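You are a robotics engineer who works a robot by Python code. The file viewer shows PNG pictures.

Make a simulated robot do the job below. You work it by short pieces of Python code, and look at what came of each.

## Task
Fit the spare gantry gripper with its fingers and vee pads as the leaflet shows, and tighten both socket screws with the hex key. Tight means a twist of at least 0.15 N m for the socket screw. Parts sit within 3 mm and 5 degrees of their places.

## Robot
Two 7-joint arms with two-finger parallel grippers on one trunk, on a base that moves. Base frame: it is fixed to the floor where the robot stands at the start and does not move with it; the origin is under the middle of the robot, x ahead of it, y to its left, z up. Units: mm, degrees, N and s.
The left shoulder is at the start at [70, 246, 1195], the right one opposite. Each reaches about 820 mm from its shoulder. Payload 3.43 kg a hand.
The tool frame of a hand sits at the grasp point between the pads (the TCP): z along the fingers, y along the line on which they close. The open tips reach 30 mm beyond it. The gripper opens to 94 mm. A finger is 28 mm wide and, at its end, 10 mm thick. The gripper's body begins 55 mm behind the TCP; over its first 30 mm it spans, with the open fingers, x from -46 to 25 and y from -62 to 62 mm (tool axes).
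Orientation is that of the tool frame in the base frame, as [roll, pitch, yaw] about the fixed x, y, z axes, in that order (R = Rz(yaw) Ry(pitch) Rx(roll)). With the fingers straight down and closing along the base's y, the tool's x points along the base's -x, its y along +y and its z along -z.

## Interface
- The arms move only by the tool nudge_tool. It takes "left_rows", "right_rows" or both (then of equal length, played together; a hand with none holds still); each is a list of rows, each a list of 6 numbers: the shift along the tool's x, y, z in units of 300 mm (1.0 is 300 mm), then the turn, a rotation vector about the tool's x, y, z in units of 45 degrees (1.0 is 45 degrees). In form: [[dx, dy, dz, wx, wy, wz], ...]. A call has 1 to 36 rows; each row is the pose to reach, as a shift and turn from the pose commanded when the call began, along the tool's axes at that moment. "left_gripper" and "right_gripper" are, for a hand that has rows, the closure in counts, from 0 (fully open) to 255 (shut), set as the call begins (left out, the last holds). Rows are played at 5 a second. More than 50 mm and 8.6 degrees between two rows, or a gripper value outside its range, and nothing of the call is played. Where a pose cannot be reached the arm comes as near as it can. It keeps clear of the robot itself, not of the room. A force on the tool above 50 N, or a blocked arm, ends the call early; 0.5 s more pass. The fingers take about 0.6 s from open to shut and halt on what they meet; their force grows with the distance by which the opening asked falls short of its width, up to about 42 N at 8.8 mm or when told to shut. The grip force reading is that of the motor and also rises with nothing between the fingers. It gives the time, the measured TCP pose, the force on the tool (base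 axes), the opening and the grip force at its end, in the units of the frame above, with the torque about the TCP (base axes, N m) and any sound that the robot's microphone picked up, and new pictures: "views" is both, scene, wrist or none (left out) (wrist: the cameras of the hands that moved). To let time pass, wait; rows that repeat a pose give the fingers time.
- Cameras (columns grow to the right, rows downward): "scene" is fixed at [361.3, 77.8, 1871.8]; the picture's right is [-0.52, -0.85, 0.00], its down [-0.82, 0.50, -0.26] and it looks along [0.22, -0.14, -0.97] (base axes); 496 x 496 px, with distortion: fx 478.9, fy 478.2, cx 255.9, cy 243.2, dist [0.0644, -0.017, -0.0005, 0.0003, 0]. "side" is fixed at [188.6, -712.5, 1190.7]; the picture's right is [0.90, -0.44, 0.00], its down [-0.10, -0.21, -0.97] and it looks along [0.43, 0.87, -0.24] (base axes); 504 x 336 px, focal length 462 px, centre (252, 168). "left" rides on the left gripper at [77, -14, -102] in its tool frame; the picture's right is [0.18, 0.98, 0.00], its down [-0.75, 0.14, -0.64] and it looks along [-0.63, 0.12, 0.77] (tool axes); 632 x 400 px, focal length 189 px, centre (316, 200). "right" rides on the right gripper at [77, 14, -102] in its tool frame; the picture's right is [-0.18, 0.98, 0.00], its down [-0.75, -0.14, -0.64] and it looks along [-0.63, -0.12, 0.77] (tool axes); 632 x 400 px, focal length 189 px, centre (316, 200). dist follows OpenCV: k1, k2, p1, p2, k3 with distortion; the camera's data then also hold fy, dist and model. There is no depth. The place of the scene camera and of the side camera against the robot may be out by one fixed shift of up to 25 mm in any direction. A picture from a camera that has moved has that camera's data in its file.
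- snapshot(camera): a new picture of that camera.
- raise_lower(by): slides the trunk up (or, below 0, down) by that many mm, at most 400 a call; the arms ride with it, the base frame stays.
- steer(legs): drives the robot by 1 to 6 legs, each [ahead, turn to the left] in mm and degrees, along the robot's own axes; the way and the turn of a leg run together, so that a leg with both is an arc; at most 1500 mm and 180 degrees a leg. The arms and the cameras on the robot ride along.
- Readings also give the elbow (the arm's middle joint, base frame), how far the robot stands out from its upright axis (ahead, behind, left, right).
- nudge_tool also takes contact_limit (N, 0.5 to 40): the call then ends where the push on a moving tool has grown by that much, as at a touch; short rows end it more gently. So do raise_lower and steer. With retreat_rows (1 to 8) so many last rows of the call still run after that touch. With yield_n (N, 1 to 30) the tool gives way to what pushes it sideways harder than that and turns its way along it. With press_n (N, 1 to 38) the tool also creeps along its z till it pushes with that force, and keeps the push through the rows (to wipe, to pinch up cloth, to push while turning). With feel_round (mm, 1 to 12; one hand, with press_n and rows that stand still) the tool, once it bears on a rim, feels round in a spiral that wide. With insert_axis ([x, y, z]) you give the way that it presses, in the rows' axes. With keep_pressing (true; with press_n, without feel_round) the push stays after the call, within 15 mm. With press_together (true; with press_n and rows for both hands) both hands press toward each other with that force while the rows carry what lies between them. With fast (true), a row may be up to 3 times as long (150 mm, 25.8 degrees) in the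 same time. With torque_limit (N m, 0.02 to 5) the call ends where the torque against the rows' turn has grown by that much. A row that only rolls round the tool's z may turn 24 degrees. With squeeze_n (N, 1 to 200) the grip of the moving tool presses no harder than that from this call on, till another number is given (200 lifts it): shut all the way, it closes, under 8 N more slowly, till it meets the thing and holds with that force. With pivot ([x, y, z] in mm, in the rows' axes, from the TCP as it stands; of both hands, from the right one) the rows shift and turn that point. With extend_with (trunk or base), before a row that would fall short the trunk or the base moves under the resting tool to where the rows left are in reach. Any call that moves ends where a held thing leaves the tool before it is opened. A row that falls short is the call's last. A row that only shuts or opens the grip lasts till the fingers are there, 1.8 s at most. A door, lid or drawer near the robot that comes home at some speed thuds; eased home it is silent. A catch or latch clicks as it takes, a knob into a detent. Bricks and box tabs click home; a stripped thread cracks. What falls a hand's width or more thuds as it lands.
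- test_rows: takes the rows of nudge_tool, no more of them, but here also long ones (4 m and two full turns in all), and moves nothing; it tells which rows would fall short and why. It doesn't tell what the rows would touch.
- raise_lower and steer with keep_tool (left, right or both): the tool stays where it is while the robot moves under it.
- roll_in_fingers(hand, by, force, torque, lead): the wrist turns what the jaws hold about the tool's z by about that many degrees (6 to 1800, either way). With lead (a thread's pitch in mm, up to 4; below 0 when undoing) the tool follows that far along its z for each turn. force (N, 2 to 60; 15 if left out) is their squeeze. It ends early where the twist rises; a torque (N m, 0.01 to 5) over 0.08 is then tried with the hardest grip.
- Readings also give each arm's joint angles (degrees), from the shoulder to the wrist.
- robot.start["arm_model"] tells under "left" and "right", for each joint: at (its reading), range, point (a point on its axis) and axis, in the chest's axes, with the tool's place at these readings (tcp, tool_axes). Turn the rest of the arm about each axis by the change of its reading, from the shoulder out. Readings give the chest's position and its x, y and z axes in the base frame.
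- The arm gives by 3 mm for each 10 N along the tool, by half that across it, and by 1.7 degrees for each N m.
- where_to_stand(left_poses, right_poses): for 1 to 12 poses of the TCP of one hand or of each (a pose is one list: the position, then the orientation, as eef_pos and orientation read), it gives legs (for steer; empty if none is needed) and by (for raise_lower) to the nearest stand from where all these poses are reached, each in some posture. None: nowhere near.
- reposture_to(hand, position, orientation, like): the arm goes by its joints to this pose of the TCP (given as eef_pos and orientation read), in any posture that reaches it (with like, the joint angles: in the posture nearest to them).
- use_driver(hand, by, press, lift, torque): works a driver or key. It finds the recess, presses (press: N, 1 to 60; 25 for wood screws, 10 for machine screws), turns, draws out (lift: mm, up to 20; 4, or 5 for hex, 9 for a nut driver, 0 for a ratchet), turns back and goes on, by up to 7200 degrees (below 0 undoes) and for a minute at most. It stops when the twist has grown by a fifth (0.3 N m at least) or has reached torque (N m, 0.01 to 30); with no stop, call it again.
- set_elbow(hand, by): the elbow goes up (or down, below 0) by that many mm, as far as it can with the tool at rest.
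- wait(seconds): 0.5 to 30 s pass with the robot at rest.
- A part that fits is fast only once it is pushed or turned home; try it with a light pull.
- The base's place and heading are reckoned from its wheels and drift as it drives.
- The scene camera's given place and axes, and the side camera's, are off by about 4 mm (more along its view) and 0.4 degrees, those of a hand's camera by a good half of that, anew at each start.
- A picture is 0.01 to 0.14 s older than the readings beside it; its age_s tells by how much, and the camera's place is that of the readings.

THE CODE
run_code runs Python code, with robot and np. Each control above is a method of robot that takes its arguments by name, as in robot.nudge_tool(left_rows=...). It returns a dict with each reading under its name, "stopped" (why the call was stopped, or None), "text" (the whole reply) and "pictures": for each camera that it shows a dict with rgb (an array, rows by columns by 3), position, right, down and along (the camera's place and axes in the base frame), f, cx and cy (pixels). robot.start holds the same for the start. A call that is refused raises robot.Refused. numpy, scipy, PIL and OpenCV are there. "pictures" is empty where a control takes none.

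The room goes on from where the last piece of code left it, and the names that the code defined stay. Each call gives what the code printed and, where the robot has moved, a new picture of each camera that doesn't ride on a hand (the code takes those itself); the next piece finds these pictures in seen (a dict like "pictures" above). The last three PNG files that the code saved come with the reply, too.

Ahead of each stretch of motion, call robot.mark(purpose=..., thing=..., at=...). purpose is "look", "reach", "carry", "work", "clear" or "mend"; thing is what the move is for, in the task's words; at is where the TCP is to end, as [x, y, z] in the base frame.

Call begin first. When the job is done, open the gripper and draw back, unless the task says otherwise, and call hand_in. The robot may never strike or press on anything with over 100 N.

Request:
begin()

```text
The code runs in /workdir/runs/start0.
time: 0.0
left_eef_pos: [487.7, 44.5, 1228.5]
left_orientation: [179.9, 0.0, 179.9]
left_wrist_force: [-0.2, 0.0, -0.4]
left_torque: [-0.01, 0.01, 0.01]
left_opening: 94.0
left_grip_force: 0.1
left_joint angles: [146.7, 10.7, 50.6, 81.0, -0.2, -101.7, 78.0]
left_elbow: [240.9, 277.5, 1426.0]
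right_eef_pos: [381.9, -324.1, 1176.1]
right_orientation: [-180.0, -0.1, -180.0]
right_wrist_force: [0.3, 0.1, 0.7]
right_torque: [0.02, 0.0, 0.01]
right_opening: 94.2
right_grip_force: 0.0
right_joint angles: [169.6, 71.1, 34.1, 120.5, -19.3, -123.1, 82.8]
right_elbow: [113.0, -514.1, 1296.6]
trunk travel left (down, up): [-775.0, 65.0]
robot x, y, heading: [-0.6, -4.1, -0.1]
stands out: [541.0, 272.0, 354.0, 592.0]
chest position: [0.6, 0.0, 1195.2]
chest axes: [[1.0, 0.0, -0.0001], [0.0, 1.0, 0.0001], [0.0001, -0.0001, 1.0]]
at 0 s; pictures: scene, side
```

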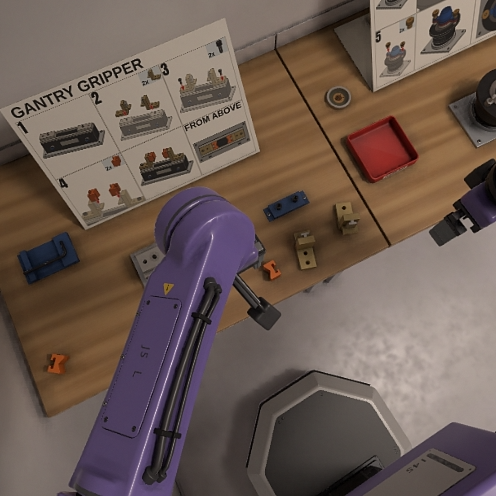

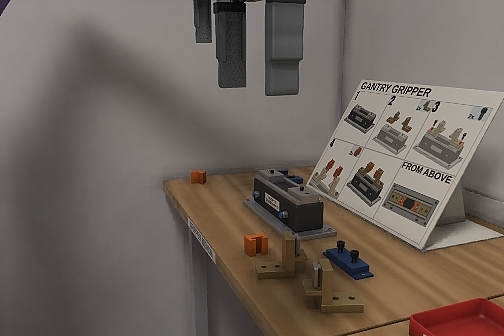

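```python
import numpy as np, cv2
from PIL import Image
print(robot.start.keys())
for k,v in robot.start.items():
    if k not in ('pictures','text'): print(k, v)
def save(p,name,scale=2,crop=None):
    im=Image.fromarray(p['rgb'] if isinstance(p,dict) else p)
    if crop: im=im.crop(crop)
    im=im.resize((int(im.width*scale),int(im.height*scale)),Image.LANCZOS)
    im.save(name)
P={}
for c in ['scene','side','left','right']:
    r=robot.snapshot(camera=c)
    P[c]=r['pictures'][c]
    print(c,{k:v for k,v in P[c].items() if k!='rgb'})
save(P['left'],'left.png',2)
save(P['right'],'right.png',2)
save(P['scene'],'scene.png',4,(0,0,300,250))
```

```text
dict_keys(['stopped', 'text', 'time', 'left_eef_pos', 'left_orientation', 'left_wrist_force', 'left_torque', 'left_opening', 'left_grip_force', 'left_joint angles', 'left_elbow', 'right_eef_pos', 'right_orientation', 'right_wrist_force', 'right_torque', 'right_opening', 'right_grip_force', 'right_joint angles', 'right_elbow', 'trunk travel left (down, up)', 'robot x, y, heading', 'stands out', 'chest position', 'chest axes', 'pictures', 'arm_model'])
stopped None
time 0.0
left_eef_pos [487.7, 44.5, 1228.5]
left_orientation [179.9, 0.0, 179.9]
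left_wrist_force [-0.2, 0.0, -0.4]
left_torque [-0.01, 0.01, 0.01]
left_opening 94.0
left_grip_force 0.1
left_joint angles [146.7, 10.7, 50.6, 81.0, -0.2, -101.7, 78.0]
left_elbow [240.9, 277.5, 1426.0]
right_eef_pos [381.9, -324.1, 1176.1]
right_orientation [-180.0, -0.1, -180.0]
right_wrist_force [0.3, 0.1, 0.7]
right_torque [0.02, 0.0, 0.01]
right_opening 94.2
right_grip_force 0.0
right_joint angles [169.6, 71.1, 34.1, 120.5, -19.3, -123.1, 82.8]
right_elbow [113.0, -514.1, 1296.6]
trunk travel left (down, up) [-775.0, 65.0]
robot x, y, heading [-0.6, -4.1, -0.1]
stands out [541.0, 272.0, 354.0, 592.0]
chest position [0.6, 0.0, 1195.2]
chest axes [[1.0, 0.0, -0.0001], [0.0, 1.0, 0.0001], [0.0001, -0.0001, 1.0]]
arm_model {'left': {'at': [146.66, 10.7, 50.59, 81.01, -0.16, -101.67, 77.99], 'range': [[-66.0, 170.0], [-23.0, 147.0], [-147.0, 147.0], [2.0, 144.0], [-164.0, 164.0], [-164.0, 164.0], [-172.0, 172.0]], 'point': [[69.9, 177.2, 0.1], [69.9, 246.4, 0.0], [116.8, 262.6, 71.4], [244.3, 277.7, 231.0], [330.7, 209.5, 245.6], [486.7, 45.6, 223.4], [486.8, 45.5, 168.4]], 'axis': [[0.0, -1.0, 0.0001], [-0.8355, 0.0001, 0.5495], [-0.5399, -0.1857, -0.821], [0.5808, 0.6237, -0.5231], [-0.6861, 0.7209, 0.0977], [-0.8472, -0.1803, 0.4998], [-0.0006, 0.0005, 1.0]], 'slides': [False, False, False, False, False, False, False], 'tcp': [486.8, 45.5, 33.4], 'tool_axes': [[-1.0, -0.0005, -0.0006], [-0.0004, 1.0, -0.0005], [0.0006, -0.0005, -1.0]]}, 'right': {'at': [169.6, 71.13, 34.14, 120.49, -19.32, -123.08, 82.76], 'range': [[-66.0, 170.0], [-23.0, 147.0], [-147.0, 147.0], [2.0, 144.0], [-164.0, 164.0], [-164.0, 164.0], [-172.0, 172.0]], 'point': [[69.9, -176.9, 0.1], [69.9, -246.1, 0.1], [74.9, -328.3, 27.8], [113.7, -514.7, 103.3], [209.7, -468.0, 134.2], [381.3, -323.3, 170.6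], [381.3, -323.2, 115.6]], 'axis': [[0.0, -1.0, 0.0001], [0.9836, 0.0, -0.1804], [0.0583, -0.9462, 0.3182], [-0.4107, 0.2678, 0.8715], [0.7545, 0.6365, 0.16], [0.8597, -0.1077, -0.4994], [0.0009, 0.0003, -1.0]], 'slides': [False, False, False, False, False, False, False], 'tcp': [381.5, -323.2, -19.4], 'tool_axes': [[-1.0, -0.0015, -0.0009], [-0.0015, 1.0, 0.0003], [0.0009, 0.0003, -1.0]]}}
scene {'position': array([ 361.3,   77.8, 1871.8]), 'right': array([-0.5205, -0.8538,  0.    ]), 'down': array([-0.8246,  0.5027, -0.2596]), 'along': array([ 0.2216, -0.1351, -0.9657]), 'f': 478.9, 'cx': 255.9, 'cy': 243.2, 'fy': 478.2, 'dist': array([ 0.0644, -0.017 , -0.0005,  0.0003,  0.    ]), 'model': 'radial', 'age_s': 0.041}
side {'position': array([ 188.6, -712.5, 1190.7]), 'right': array([ 0.8971, -0.4418,  0.    ]), 'down': array([-0.1049, -0.2129, -0.9714]), 'along': array([ 0.4292,  0.8715, -0.2374]), 'f': 461.6, 'cx': 252.0, 'cy': 168.0, 'age_s': 0.046}
left {'position': array([ 409.9,   30.8, 1330.7]), 'right': array([-1.829e-01,  9.831e-01, -9.000e-04]), 'down': array([0.7546, 0.141 , 0.6408]), 'along': array([ 0.6301,  0.1164, -0.7677]), 'f': 188.6, 'cx': 316.0, 'cy': 200.0, 'age_s': 0.018}
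right {'position': array([ 305. , -309.5, 1276.7]), 'right': array([1.828e-01, 9.832e-01, 5.000e-04]), 'down': array([ 0.7532, -0.1404,  0.6427]), 'along': array([ 0.6319, -0.1171, -0.7661]), 'f': 188.6, 'cx': 316.0, 'cy': 200.0, 'age_s': 0.037}
at 0 s; pictures: left.png, right.png, scene.png
```

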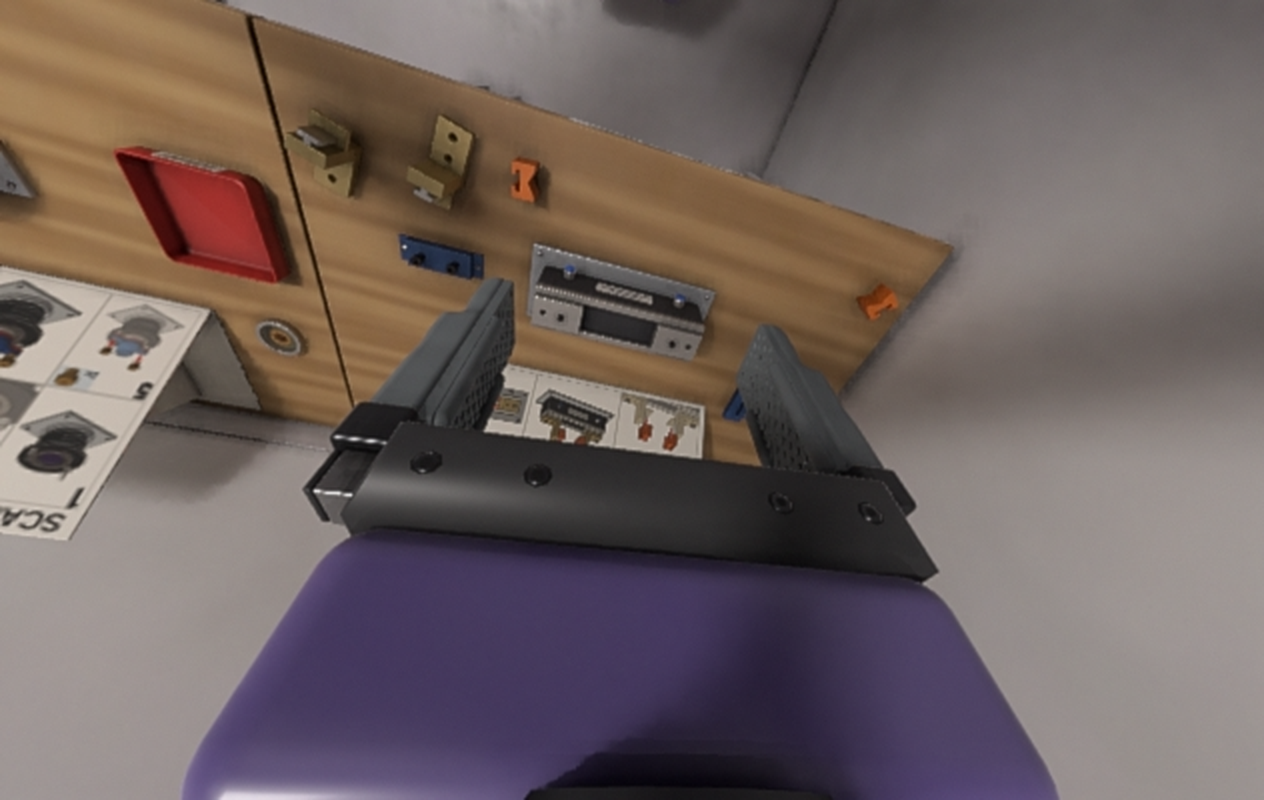

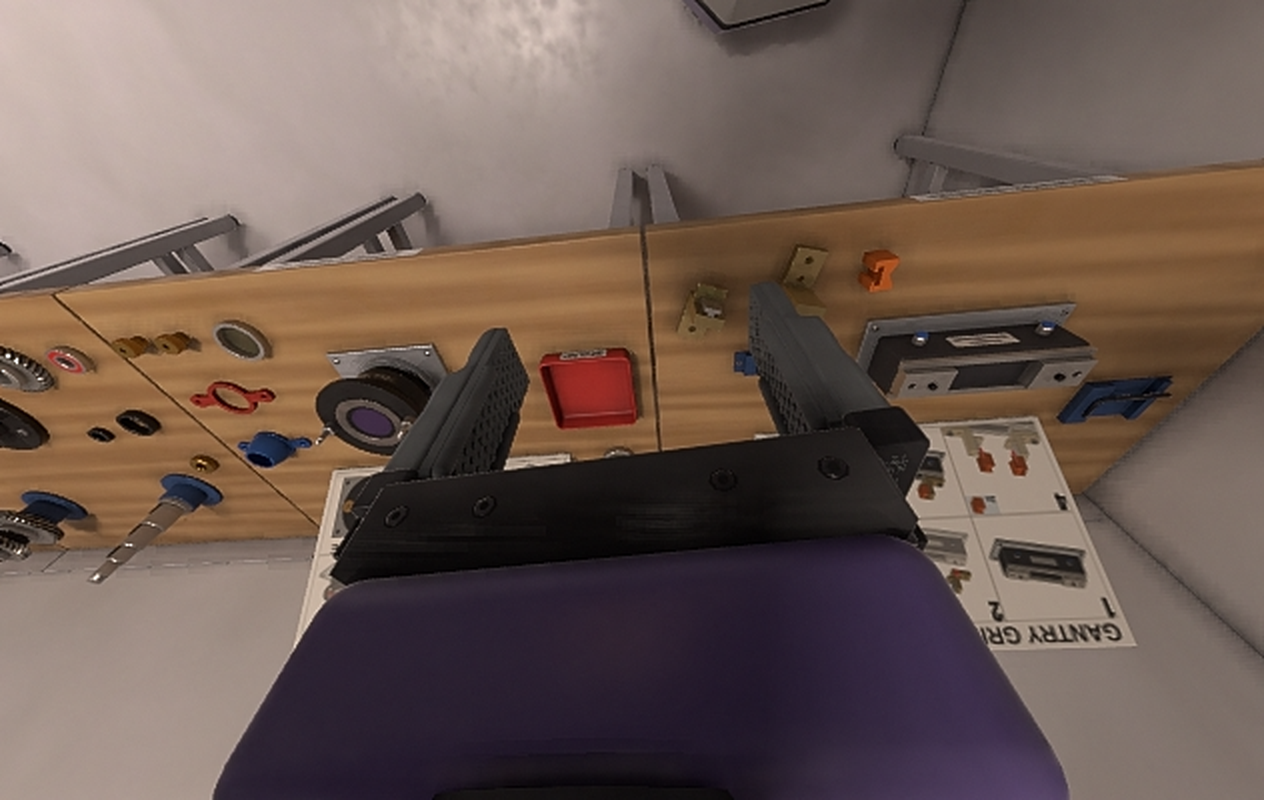

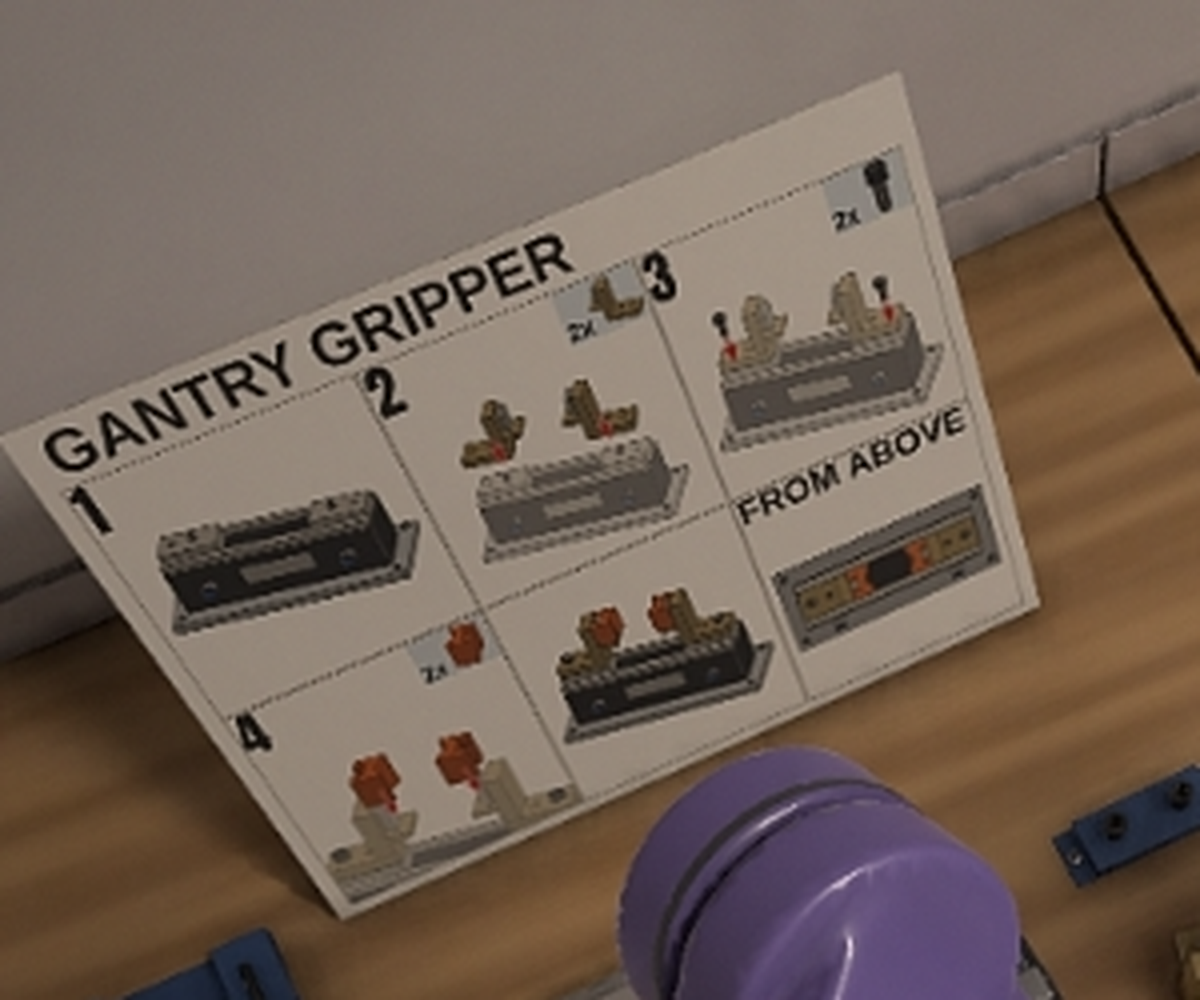

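```python
save(P['side'],'a.png',6,(180,150,400,330))
save(P['left'],'b.png',6,(130,40,380,200))
save(P['side'],'c.png',6,(300,70,504,260))
```

```text
at 0 s; pictures: a.png, b.png, c.png
```

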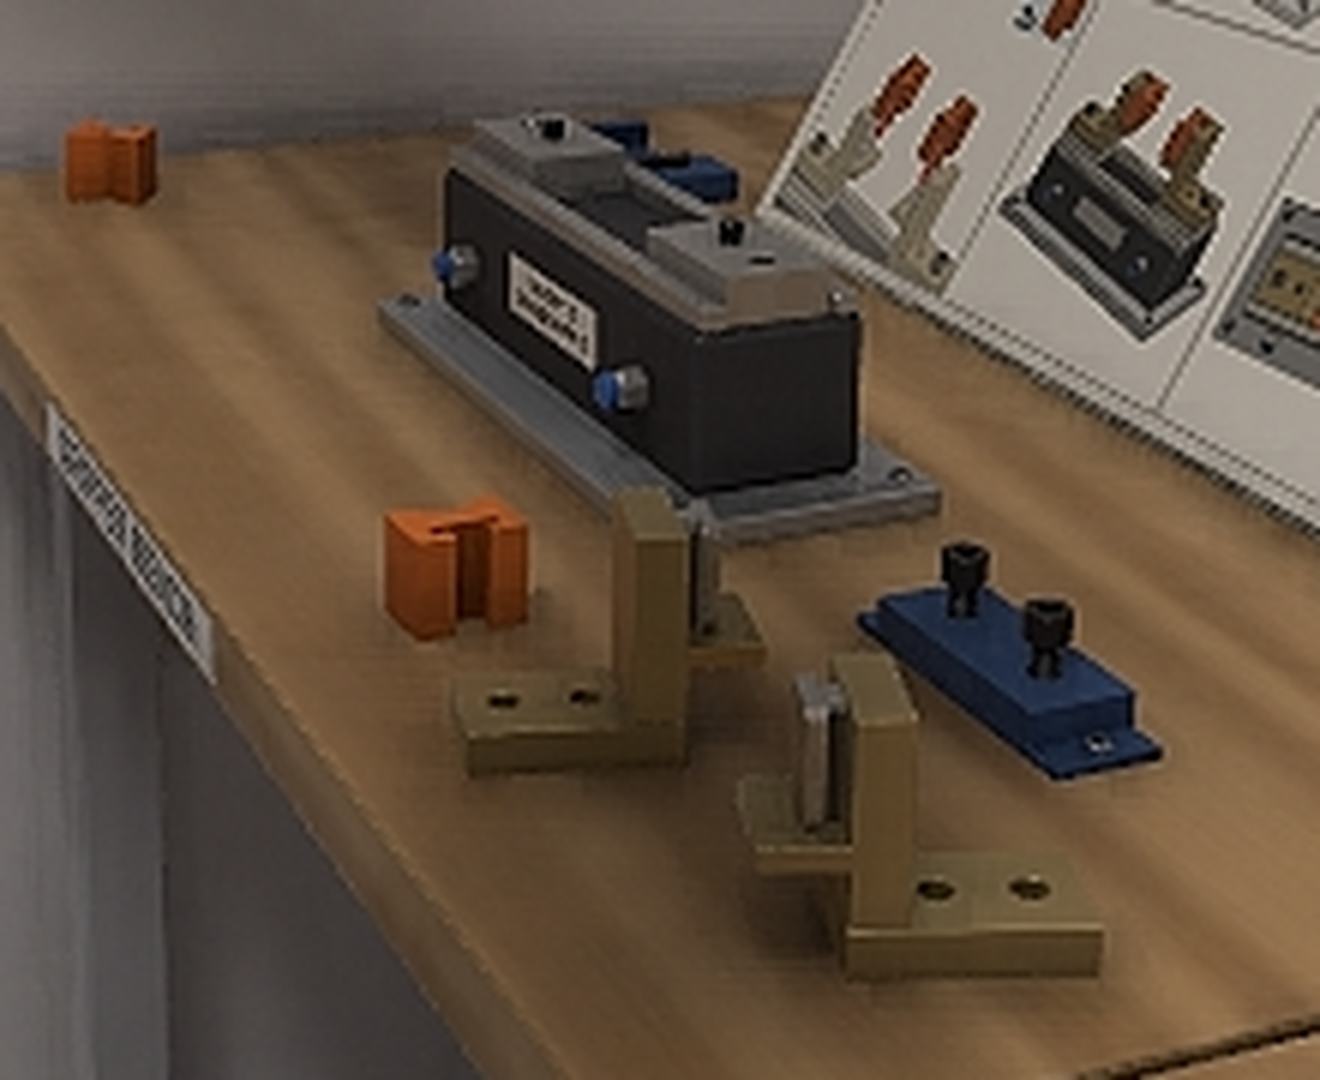

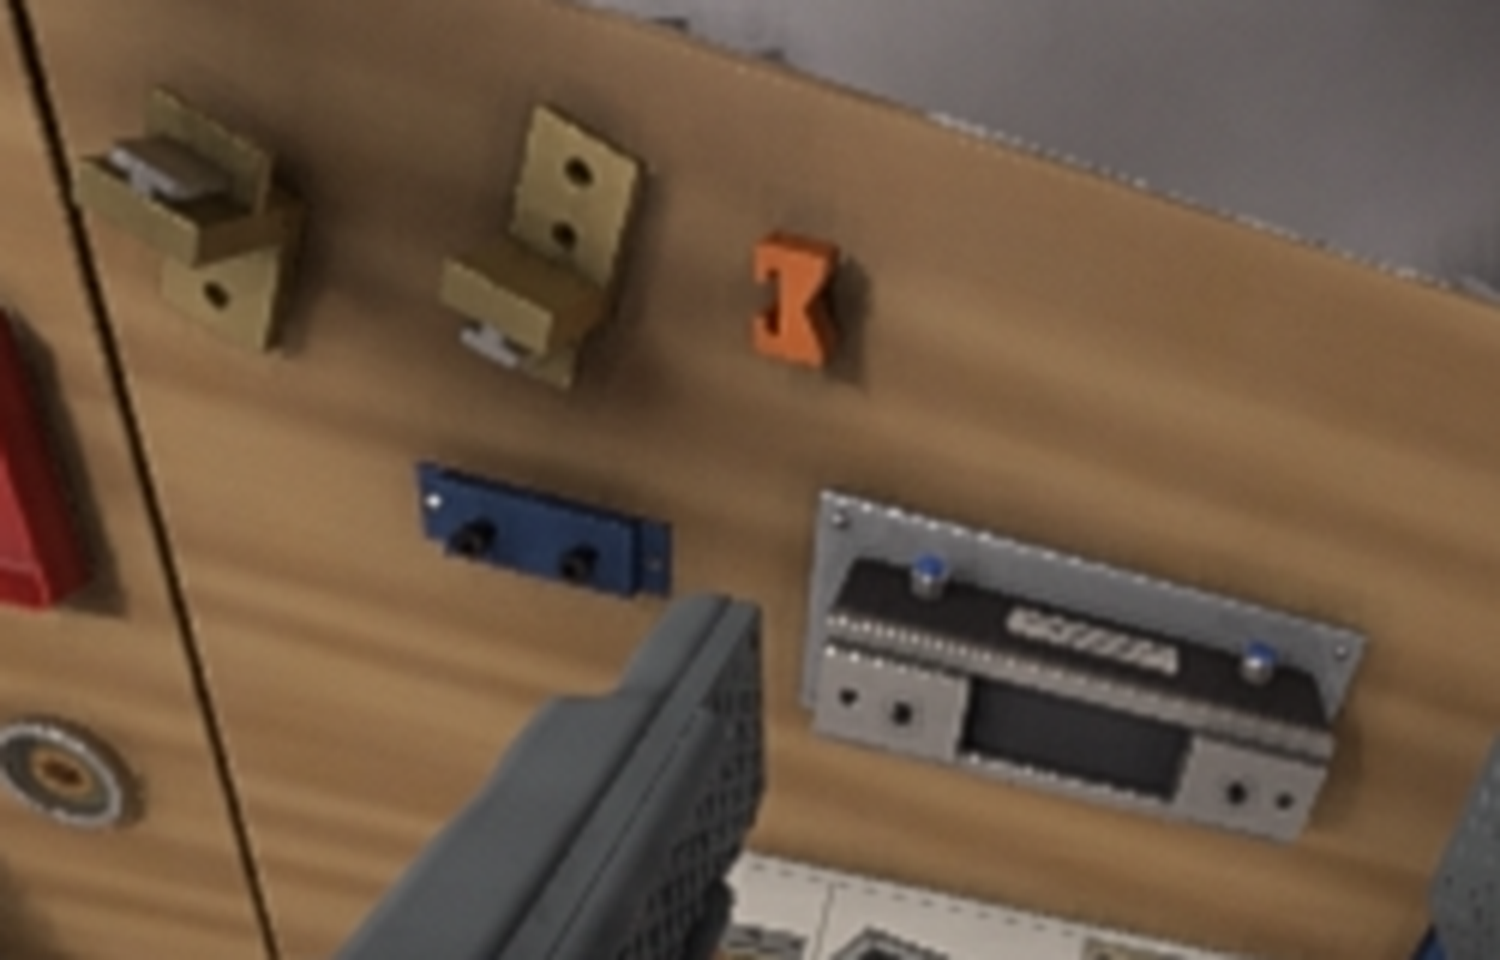

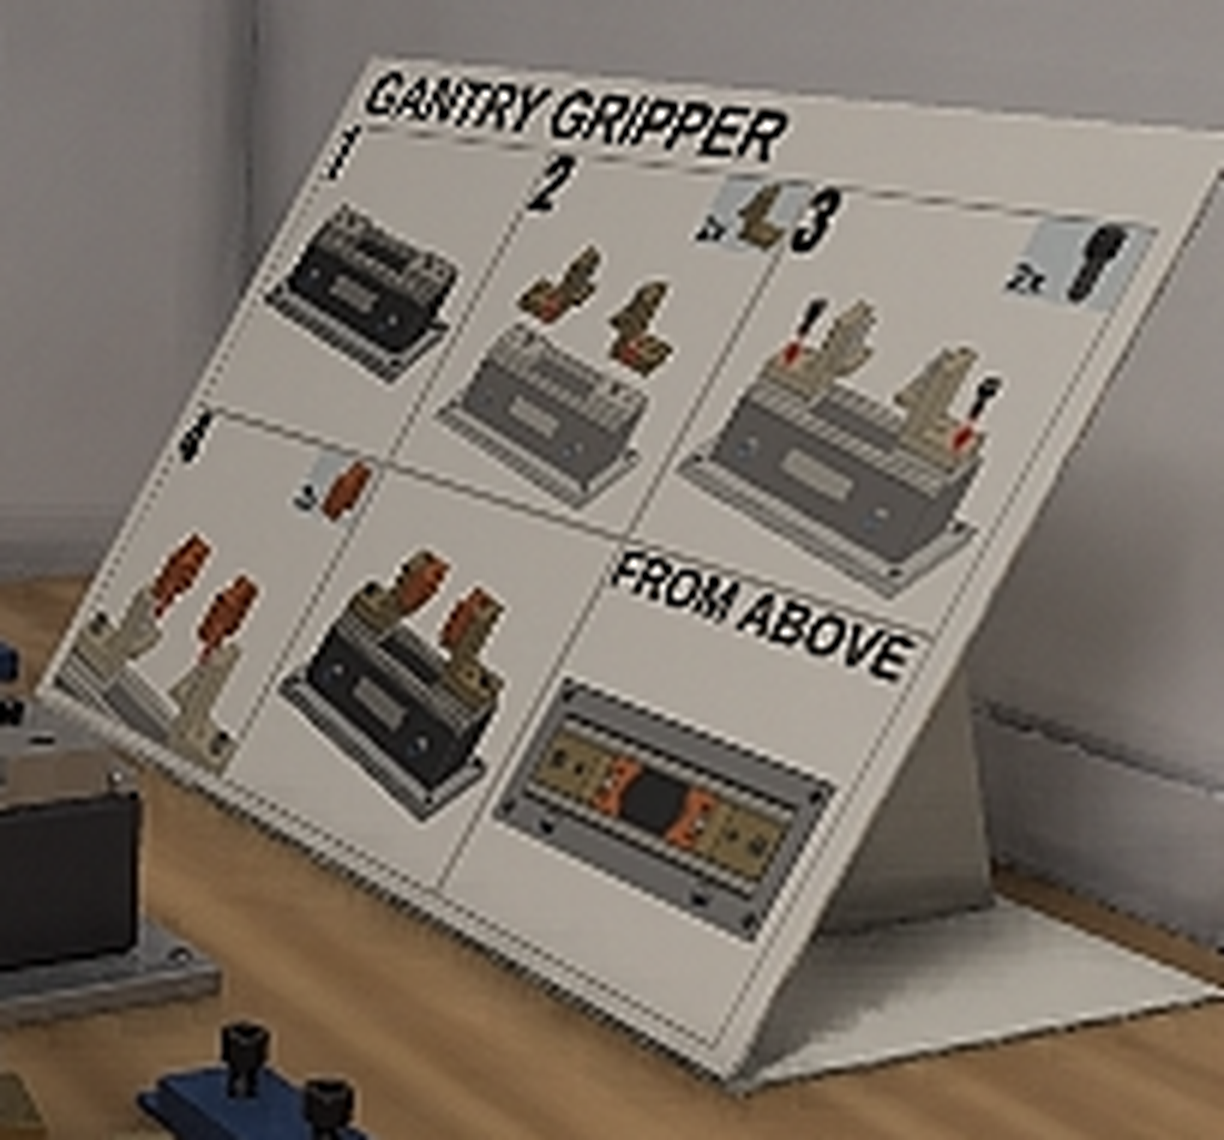

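```python
save(P['scene'],'a.png',8,(0,210,170,390))
save(P['right'],'b.png',6,(400,110,632,240))
save(P['scene'],'c.png',8,(240,170,400,300))
```

```text
at 0 s; pictures: a.png, b.png, c.png
```

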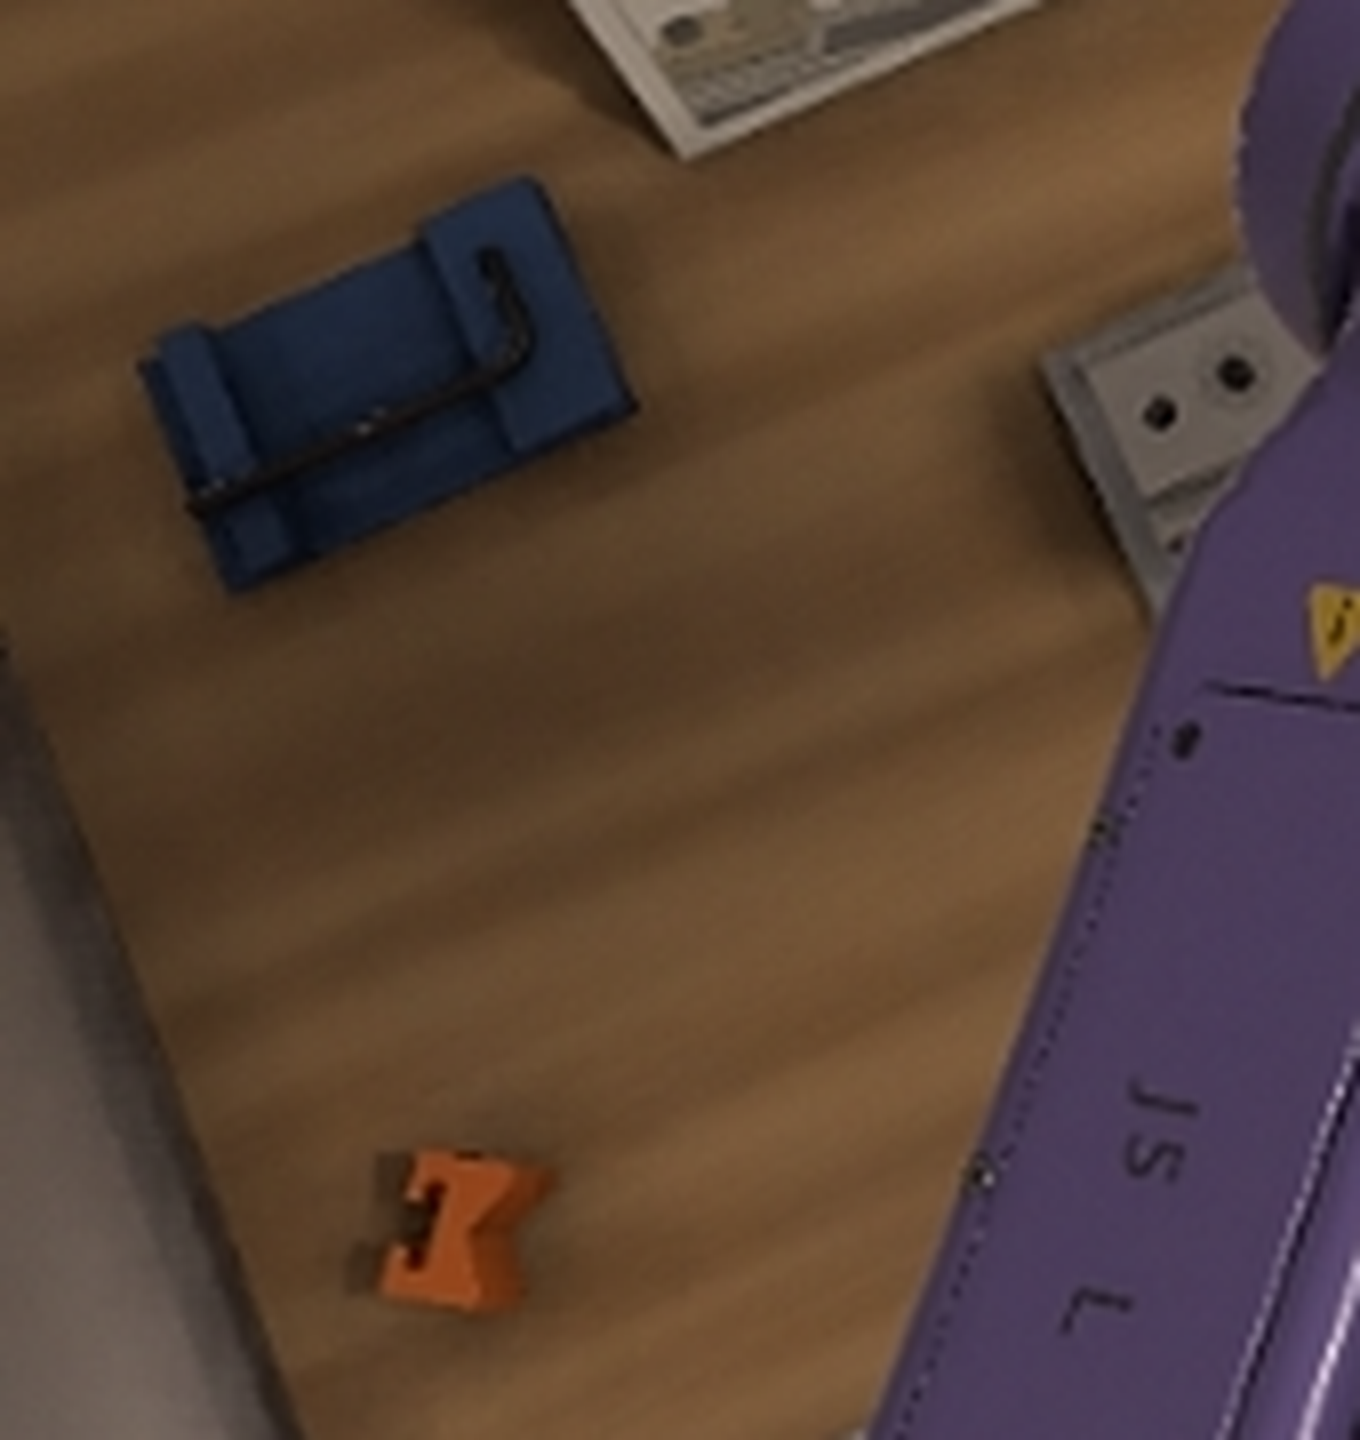

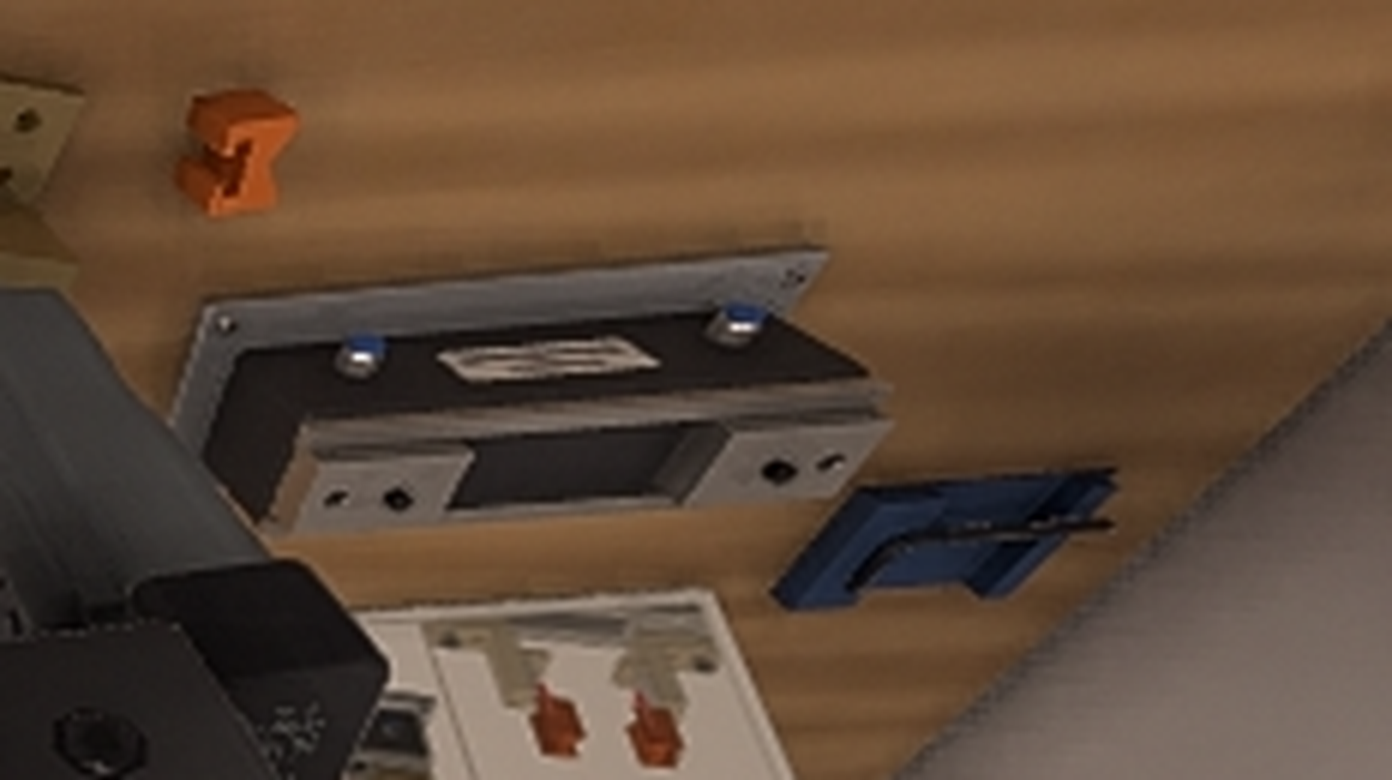

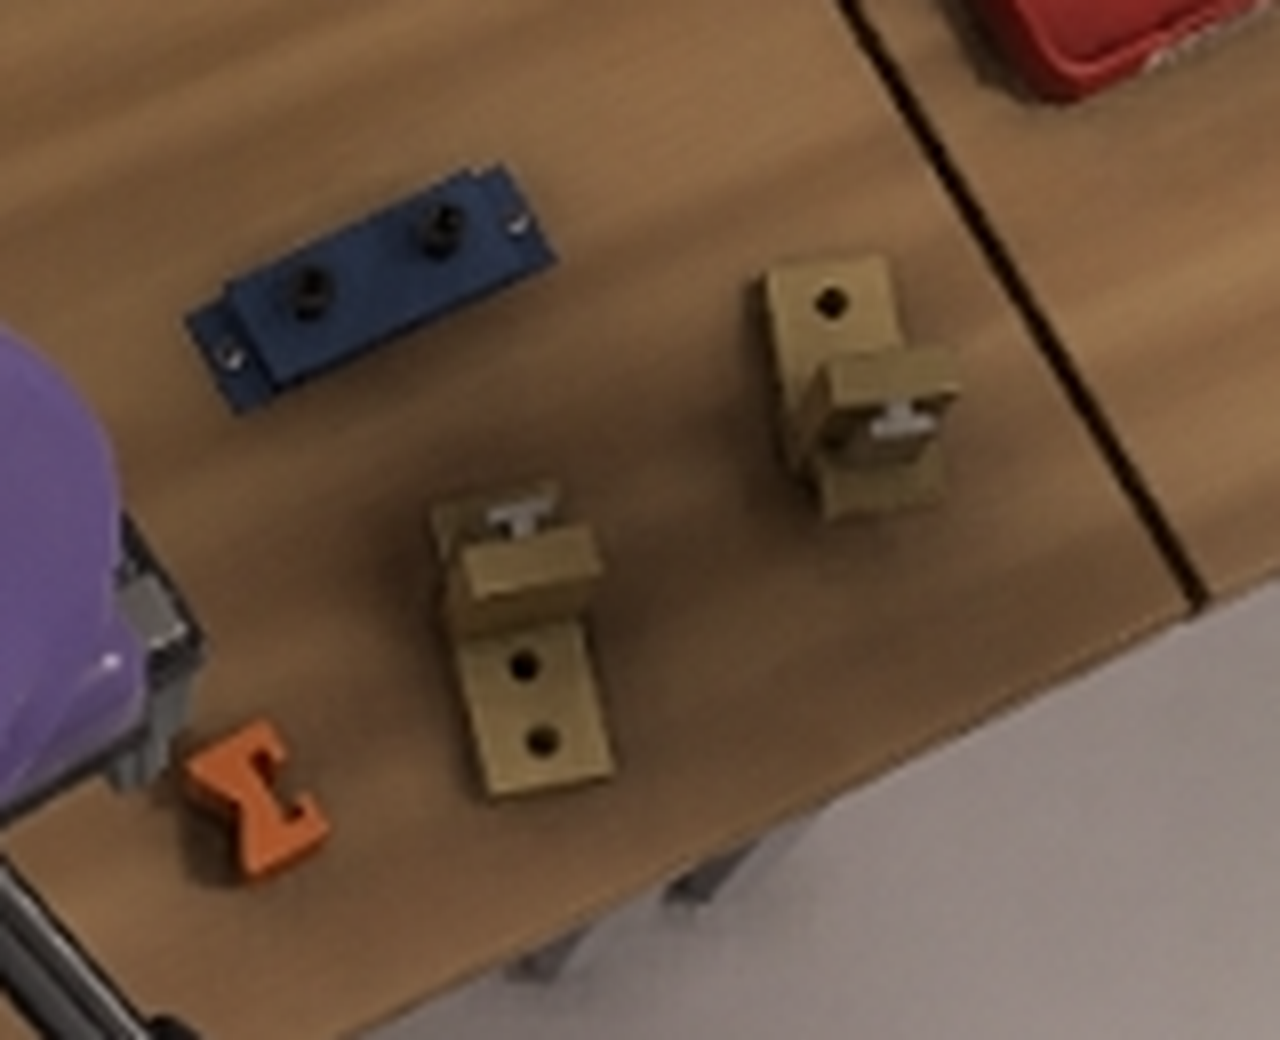

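```python
from scipy.spatial.transform import Rotation as Rot
from scipy.optimize import least_squares
np.set_printoptions(precision=2,suppress=True,linewidth=150)
def camR(p):
    R=np.array([p['right'],p['down'],p['along']],float)
    u,s,vt=np.linalg.svd(R); return u@vt
def proj(p,X):
    X=np.atleast_2d(np.array(X,float))
    Q=(X-np.array(p['position']))@camR(p).T
    x=Q[:,0]/Q[:,2]; y=Q[:,1]/Q[:,2]
    if p.get('dist') is not None:
        k1,k2,p1,p2,k3=p['dist']; r2=x*x+y*y; g=1+k1*r2+k2*r2**2+k3*r2**3
        x,y=x*g+2*p1*x*y+p2*(r2+2*x*x), y*g+p1*(r2+2*y*y)+2*p2*x*y
    return np.stack([p['f']*x+p['cx'],p.get('fy',p['f'])*y+p['cy']],1)
def ray(p,uv):
    x=(uv[0]-p['cx'])/p['f']; y=(uv[1]-p['cy'])/p.get('fy',p['f'])
    if p.get('dist') is not None:
        x,y=cv2.undistortPoints(np.array([[[x,y]]],float),np.eye(3),np.array(p['dist'],float))[0,0]
    d=camR(p).T@np.array([x,y,1.]); return np.array(p['position'],float),d/np.linalg.norm(d)
def onz(p,uv,z):
    o,d=ray(p,uv); return o+d*(z-o[2])/d[2]
def tri(obs):
    A=np.zeros((3,3));b=np.zeros(3)
    for p,uv in obs:
        o,d=ray(p,uv);M=np.eye(3)-np.outer(d,d);A+=M;b+=M@o
    X=np.linalg.solve(A,b)
    X=least_squares(lambda X:np.concatenate([proj(p,X)[0]-uv for p,uv in obs]),X).x
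    return X,[ (proj(p,X)[0]-uv).round(1).tolist() for p,uv in obs]
def cu(x,y,x0,y0,s): return np.array([x0+x/s,y0+y/s])
S=lambda x,y:(P['side'],cu(x,y,180,150,6))
L=lambda x,y:(P['left'],cu(x,y,130,40,6))
Rr=lambda x,y:(P['right'],cu(x,y,400,110,6))
T1=lambda x,y:(P['scene'],cu(x,y,0,210,8))
T2=lambda x,y:(P['scene'],cu(x,y,240,170,8))
F={
'holeR':[S(762,260),L(848,696),Rr(336,498)],
'pinR':[S(732,224),L(901,715),Rr(399,499)],
'holeL':[S(530,121),L(1284,801),Rr(830,462),T1(1159,413)],
'pinL':[S(553,121),L(1237,794),Rr(780,471),T1(1235,373)],
'f1_outer':[S(503,699),L(577,171),Rr(28,120),T2(542,741)],
'f1_inner':[S(585,694),L(563,232),Rr(5,175),T2(523,665)],
'f2_outer':[S(1029,887),L(216,294),T2(831,302)],
'screwA':[S(965,548),L(574,568),T2(313,287)],
'screwB':[S(1049,605),L(464,543),T2(443,224)],
'plate_nearR':[S(722,525),L(822,490),Rr(205,303)],
'plate_nearL':[S(378,300),L(1367,636),Rr(830,248)],
'tabscrew':[S(1099,742),L(432,499),T2(517,224)],
}
for k,o in F.items():
    print(k,*tri(o))
    hc=[x for x in o if x[0] is P['left'] or x[0] is P['right']]
    if len(hc)==2: print('    hand only',*tri(hc))
```

```text
holeR [627.   -39.17 941.69] [[-2.0, 3.7], [-3.1, 1.9], [2.8, 2.3]]
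    hand only [630.93 -35.72 926.46] [[-0.3, 0.6], [0.1, -0.7]]
pinR [628.57 -18.9  946.47] [[-2.1, 4.2], [-3.3, 1.9], [3.0, 2.7]]
    hand only [633.03 -14.33 930.05] [[-0.3, 0.5], [0.1, -0.5]]
holeL [654.   150.24 932.28] [[0.2, 6.3], [1.1, 4.9], [3.5, 2.9], [4.1, 1.0]]
    hand only [646.82 144.75 926.1 ] [[-0.5, 0.8], [0.1, -0.8]]
pinL [651.4  128.61 937.18] [[0.1, 6.5], [1.0, 4.9], [3.8, 3.2], [4.3, 1.0]]
    hand only [644.72 123.8  929.75] [[-0.4, 0.7], [0.1, -0.8]]
f1_outer [ 488.03 -140.63  874.48] [[-1.3, 2.8], [-0.8, 3.5], [4.4, 2.6], [4.8, 1.5]]
    hand only [ 485.23 -144.61  859.96] [[-0.4, 0.6], [0.1, -0.7]]
f1_inner [ 507.75 -147.29  874.66] [[-1.5, 2.7], [-0.7, 3.9], [3.9, 2.8], [4.7, 1.7]]
    hand only [ 504.45 -151.19  861.05] [[-0.4, 0.7], [0.1, -0.8]]
f2_outer [ 551.69 -270.97  875.46] [[-1.5, 0.8], [-0.5, 4.8], [2.8, 1.8]]
screwA [ 624.34 -148.17  895.45] [[-1.6, 1.2], [0.0, 5.5], [2.8, 1.6]]
screwB [ 621.07 -188.36  895.8 ] [[-1.5, 1.1], [0.3, 5.3], [3.1, 1.5]]
plate_nearR [586.07 -66.63 872.45] [[-7.7, 4.6], [-4.3, 5.5], [1.0, 5.7]]
    hand only [579.77 -61.25 853.38] [[-0.4, 0.6], [0.1, -0.7]]
plate_nearL [594.01 165.22 874.33] [[-2.0, 3.5], [-3.1, 1.4], [2.7, 2.1]]
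    hand only [598.4  177.26 855.58] [[-0.4, 0.7], [0.1, -0.7]]
tabscrew [ 618.46 -212.86  868.82] [[-1.9, 1.2], [-0.3, 5.6], [2.8, 1.2]]
at 0 s; pictures: none, as the robot has not moved
```

```python
for c in P: P[c]['name']=c
CAL={c:np.zeros(6) for c in P}; CAL['shift']=np.zeros(3)
def corr(p,cal=None):
    cal=cal or CAL
    c=cal[p['name']]; R=camR(p)
    q=dict(p)
    pos=np.array(p['position'],float)+R.T@c[:3]
    if p['name'] in('scene','side'): pos=pos+cal['shift']
    R2=Rot.from_rotvec(np.radians(c[3:])).as_matrix()@R
    q['position']=pos;q['right'],q['down'],q['along']=R2
    return q
def BA(F,extra=None,sig=0.5):
    names=list(F); cams=['scene','side','left','right']
    X0=np.array([tri([(corr(p),uv) for p,uv in F[k]])[0] for k in names])
    x0=np.concatenate([CAL[c] for c in cams]+[CAL['shift'],X0.ravel()])
    def un(x):
        cal={c:x[6*i:6*i+6] for i,c in enumerate(cams)};cal['shift']=x[24:27]
        return cal,dict(zip(names,x[27:].reshape(-1,3)))
    def res(x):
        cal,X=un(x); r=[];cache={}
        for k in names:
            for p,uv in F[k]:
                if id(p) not in cache: cache[id(p)]=corr(p,cal)
                r+=list((proj(cache[id(p)],X[k])[0]-uv)/sig)
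        for c in cams:
            s=np.array([2.5,2.5,4,.3,.3,.3]) if c in('scene','side') else np.array([1.5,1.5,2,.2,.2,.2])
            r+=list(cal[c]/s)
        r+=list(cal['shift']/14)
        if extra: r+=list(extra(X))
        return np.array(r)
    s=least_squares(res,x0,loss='soft_l1')
    cal,X=un(s.x)
    return cal,X,s
F['plate_nearR']=[L(822,490),Rr(205,303)]
F['plate_nearL']=[S(378,300),L(1367,636),Rr(830,248)]
# more points: table corner, far pad, red tray etc.
Lf=lambda x,y:(P['left'],np.array([x/2,y/2])); Rf=lambda x,y:(P['right'],np.array([x/2,y/2]))
F['seam']=[Lf(248,15),Rf(643,229),T2(1200,607)]
F['leafL']=[Rr(712,590),T1(686,161)]
F['keytip']=[Rr(1112,524),T1(190,507)]
F['keyshort']=[Rr(850,586),T1(487,250)]
F['bolt1']=[L(838,519),Rr(224,324)]
F['bolt2']=[L(1342,651),Rr(795,275),S(408,299)]
F['f1c1']=[L(540,105),S(450,677),T2(613,776)]
F['f1c2']=[L(642,163),T2(487,796),Rr(84,93)]
F['f1c1']=[L(540,105),S(469,738),T2(613,776)]
F['f1c2']=[L(642,163),T2(487,796),Rr(84,93),S(450,677)]
cal,X,s=BA(F)
print(cal)
for k in F: print(k,X[k],[(p['name'],(proj(corr(p,cal),X[k])[0]-uv).round(1).tolist()) for p,uv in F[k]])
```

```text
{'scene': array([ 0.55,  0.43,  0.08,  0.18, -0.16,  0.08]), 'side': array([ 0.42,  0.13,  0.66,  0.21,  0.2 , -0.02]), 'left': array([-0.08,  0.68,  0.41,  0.2 ,  0.06, -0.12]), 'right': array([-0.05, -0.53, -0.53, -0.03, -0.02,  0.05]), 'shift': array([ -5.2 ,  -8.78, -15.41])}
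holeR [631.77 -34.93 925.54] [('side', [0.2, -0.2]), ('left', [0.1, -0.1]), ('right', [-0.1, -0.3])]
pinR [633.53 -13.9  930.61] [('side', [-0.0, 0.1]), ('left', [-0.0, -0.1]), ('right', [0.1, 0.2])]
holeL [646.98 145.39 926.41] [('side', [0.1, 0.0]), ('left', [0.0, -0.0]), ('right', [0.1, -0.2]), ('scene', [0.0, -0.2])]
pinL [644.79 124.18 930.81] [('side', [0.0, 0.3]), ('left', [-0.0, 0.0]), ('right', [0.3, 0.0]), ('scene', [0.1, -0.2])]
f1_outer [ 486.1  -143.89  857.84] [('side', [0.2, -0.1]), ('left', [0.1, -0.1]), ('right', [-0.1, -0.2]), ('scene', [0.0, 0.0])]
f1_inner [ 505.89 -150.81  858.11] [('side', [0.1, -0.2]), ('left', [0.1, 0.2]), ('right', [-0.3, -0.2]), ('scene', [0.1, 0.2])]
f2_outer [ 548.33 -278.35  857.6 ] [('side', [0.2, -0.1]), ('left', [0.0, -0.1]), ('scene', [-0.0, 0.3])]
screwA [ 621.14 -154.63  877.81] [('side', [-0.1, 0.1]), ('left', [-0.3, 0.0]), ('scene', [-0.2, 0.1])]
screwB [ 617.84 -195.07  878.21] [('side', [0.1, -0.1]), ('left', [0.3, -0.1]), ('scene', [0.2, -0.1])]
plate_nearR [580.82 -60.51 852.67] [('left', [-0.0, 0.1]), ('right', [0.0, -0.1])]
plate_nearL [599.68 178.6  855.04] [('side', [-0.3, -0.0]), ('left', [0.1, 0.0]), ('right', [-0.2, 0.2])]
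tabscrew [ 615.01 -219.71  851.03] [('side', [-0.4, 0.2]), ('left', [-0.2, 0.4]), ('scene', [-0.0, -0.2])]
seam [ 426.62 -319.81  844.3 ] [('left', [0.3, -0.4]), ('right', [-0.0, 0.8]), ('scene', [0.1, 0.0])]
leafL [797.89 227.   852.9 ] [('right', [0.1, -0.2]), ('scene', [0.0, -0.1])]
keytip [772.42 374.75 865.9 ] [('right', [-0.1, 0.3]), ('scene', [0.0, 0.3])]
keyshort [797.86 281.24 862.35] [('right', [-0.1, 0.2]), ('scene', [-0.0, 0.1])]
bolt1 [589.88 -53.04 856.79] [('left', [-0.0, 0.0]), ('right', [0.0, -0.1])]
bolt2 [608.16 169.04 856.91] [('left', [-0.1, 0.2]), ('right', [-0.0, -0.1]), ('side', [-0.1, -0.0])]
f1c1 [ 469.82 -155.28  855.42] [('left', [-0.1, -0.1]), ('side', [-0.2, 0.1]), ('scene', [-0.3, -0.4])]
f1c2 [ 480.89 -123.38  855.86] [('left', [-0.4, 0.3]), ('scene', [0.0, 0.3]), ('right', [0.3, -0.1]), ('side', [0.1, 0.1])]
at 0 s; pictures: none, as the robot has not moved
```

```python
CAL.update(cal)
def ortho(p,c,z,half=40,s=10,grid=10,raw=False,interp=cv2.INTER_CUBIC,gain=1.0):
    # top view: image up = +x, image left = +y
    q=p if raw else corr(p)
    hx,hy=(half,half) if np.isscalar(half) else half
    H,W=int(2*hx*s),int(2*hy*s)
    jj,ii=np.meshgrid(np.arange(W)+.5,np.arange(H)+.5)
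    X=np.stack([c[0]+hx-ii/s,c[1]+hy-jj/s,np.full(ii.shape,z)],-1).reshape(-1,3)
    uv=proj(q,X).reshape(H,W,2).astype(np.float32)-0.5
    im=cv2.remap(p['rgb'],uv[...,0],uv[...,1],interp)
    im=np.clip(im.astype(float)*gain,0,255).astype(np.uint8)
    if grid:
        ov=im.copy()
        for x in np.arange(np.ceil((c[0]-hx)/grid)*grid,c[0]+hx,grid):
            i=int((c[0]+hx-x)*s); cv2.line(ov,(0,i),(W,i),(0,255,255),1); cv2.putText(im,'%d'%x,(2,i-2),0,0.4,(255,255,0),1); cv2.putText(ov,'%d'%x,(2,i-2),0,0.4,(255,255,0),1)
        for y in np.arange(np.ceil((c[1]-hy)/grid)*grid,c[1]+hy,grid):
            j=int((c[1]+hy-y)*s); cv2.line(ov,(j,0),(j,H),(0,255,255),1); cv2.putText(im,'%d'%y,(j+2,12),0,0.4,(255,255,0),1); cv2.putText(ov,'%d'%y,(j+2,12),0,0.4,(255,255,0),1)
        im=cv2.addWeighted(im,.7,ov,.3,0)
    return im
def out(name,*ims,cols=None):
    cols=cols or len(ims)
    h=max(i.shape[0] for i in ims);w=max(i.shape[1] for i in ims)
    ims=[np.pad(i,((0,h-i.shape[0]),(0,w-i.shape[1]),(0,0))) for i in ims]
    while len(ims)%cols: ims.append(np.zeros_like(ims[0]))
    Image.fromarray(np.vstack([np.hstack(ims[i:i+cols]) for i in range(0,len(ims),cols)])).save(name)
# finger top corners
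G={
'f1tA':[L(443,258),T2(604,567),S(637,543)],
'f1tB':[L(553,312),T2(472,597),S(612,492)],
'f1tC':[L(548,357),T2(462,548),S(660,487)],
'f1tD':[L(441,301),T2(592,523),S(688,538)],
'f2tA':[L(78,160),T2(963,392),S(862,724)],
'f2tB':[L(194,222),T2(832,405),S(828,657)],
'f2tC':[L(193,264),T2(828,358),S(888,652)],
'f2tD':[L(76,200),T2(957,345),S(917,720)],
'f2foot1':[L(163,300),T2(886,256),S(1102,929)],
'f2foot2':[L(268,350),T2(764,269),S(1057,853)],
'f2shelf1':[L(152,88),T2(947,502),S(757,850)],
'f2shelf2':[L(272,153),T2(826,520),S(736,779)],
'p1a':[L(756,245),T2(328,828),S(417,545)],
'p1b':[L(828,256),T2(253,875),S(385,513)],
'p1c':[L(822,366),T2(187,762),S(492,497)],
'p1d':[L(753,350),T2(267,718),S(528,512)],
}
for k,o in G.items(): print(k,*tri([(corr(p),uv) for p,uv in o]))
out('a.png',ortho(P['scene'],(790,320),863,(50,70),10,gain=2))
```

```text
f1tA [ 509.46 -171.11  906.63] [[0.0, -0.4], [-0.2, 0.4], [0.6, -0.2]]
f1tB [ 520.13 -138.68  906.3 ] [[0.0, 0.1], [0.1, 0.3], [0.2, -0.0]]
f1tC [ 533.06 -142.2   906.84] [[-0.2, -0.5], [-0.5, 0.3], [0.5, -0.1]]
f1tD [ 521.89 -174.38  906.81] [[-0.2, -0.7], [-0.7, 0.1], [0.5, -0.1]]
f2tA [ 502.47 -276.54  906.4 ] [[-0.1, -0.5], [-0.6, -0.4], [0.1, -0.0]]
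f2tB [ 514.36 -246.42  906.82] [[0.2, 0.2], [0.5, 0.5], [0.3, -0.1]]
f2tC [ 526.73 -251.32  907.26] [[-0.3, 0.1], [-0.3, 0.3], [0.0, 0.1]]
f2tD [ 513.55 -281.2   906.99] [[-0.3, -0.6], [-0.9, -0.0], [0.3, -0.0]]
f2foot1 [ 552.81 -298.34  856.69] [[0.0, -0.8], [-0.5, 0.1], [0.4, -0.2]]
f2foot2 [ 565.52 -267.01  856.13] [[-0.4, -0.0], [-0.4, 0.9], [0.4, -0.1]]
f2shelf1 [ 483.73 -266.73  876.72] [[0.2, -0.8], [-0.4, -0.4], [0.3, -0.1]]
f2shelf2 [ 496.58 -236.32  875.85] [[-0.5, -0.0], [-0.7, -0.3], [-0.3, 0.2]]
p1a [493.3  -79.63 874.41] [[0.1, -0.5], [-0.1, 0.2], [0.5, -0.1]]
p1b [493.23 -56.14 874.88] [[-0.4, 0.1], [-0.3, 0.0], [-0.2, 0.1]]
p1c [527.68 -57.23 874.26] [[-0.1, -0.4], [-0.3, 0.1], [0.3, -0.1]]
p1d [526.26 -80.97 878.46] [[-0.1, -0.2], [-0.2, -0.0], [0.1, -0.0]]
at 0 s; pictures: a.png
```

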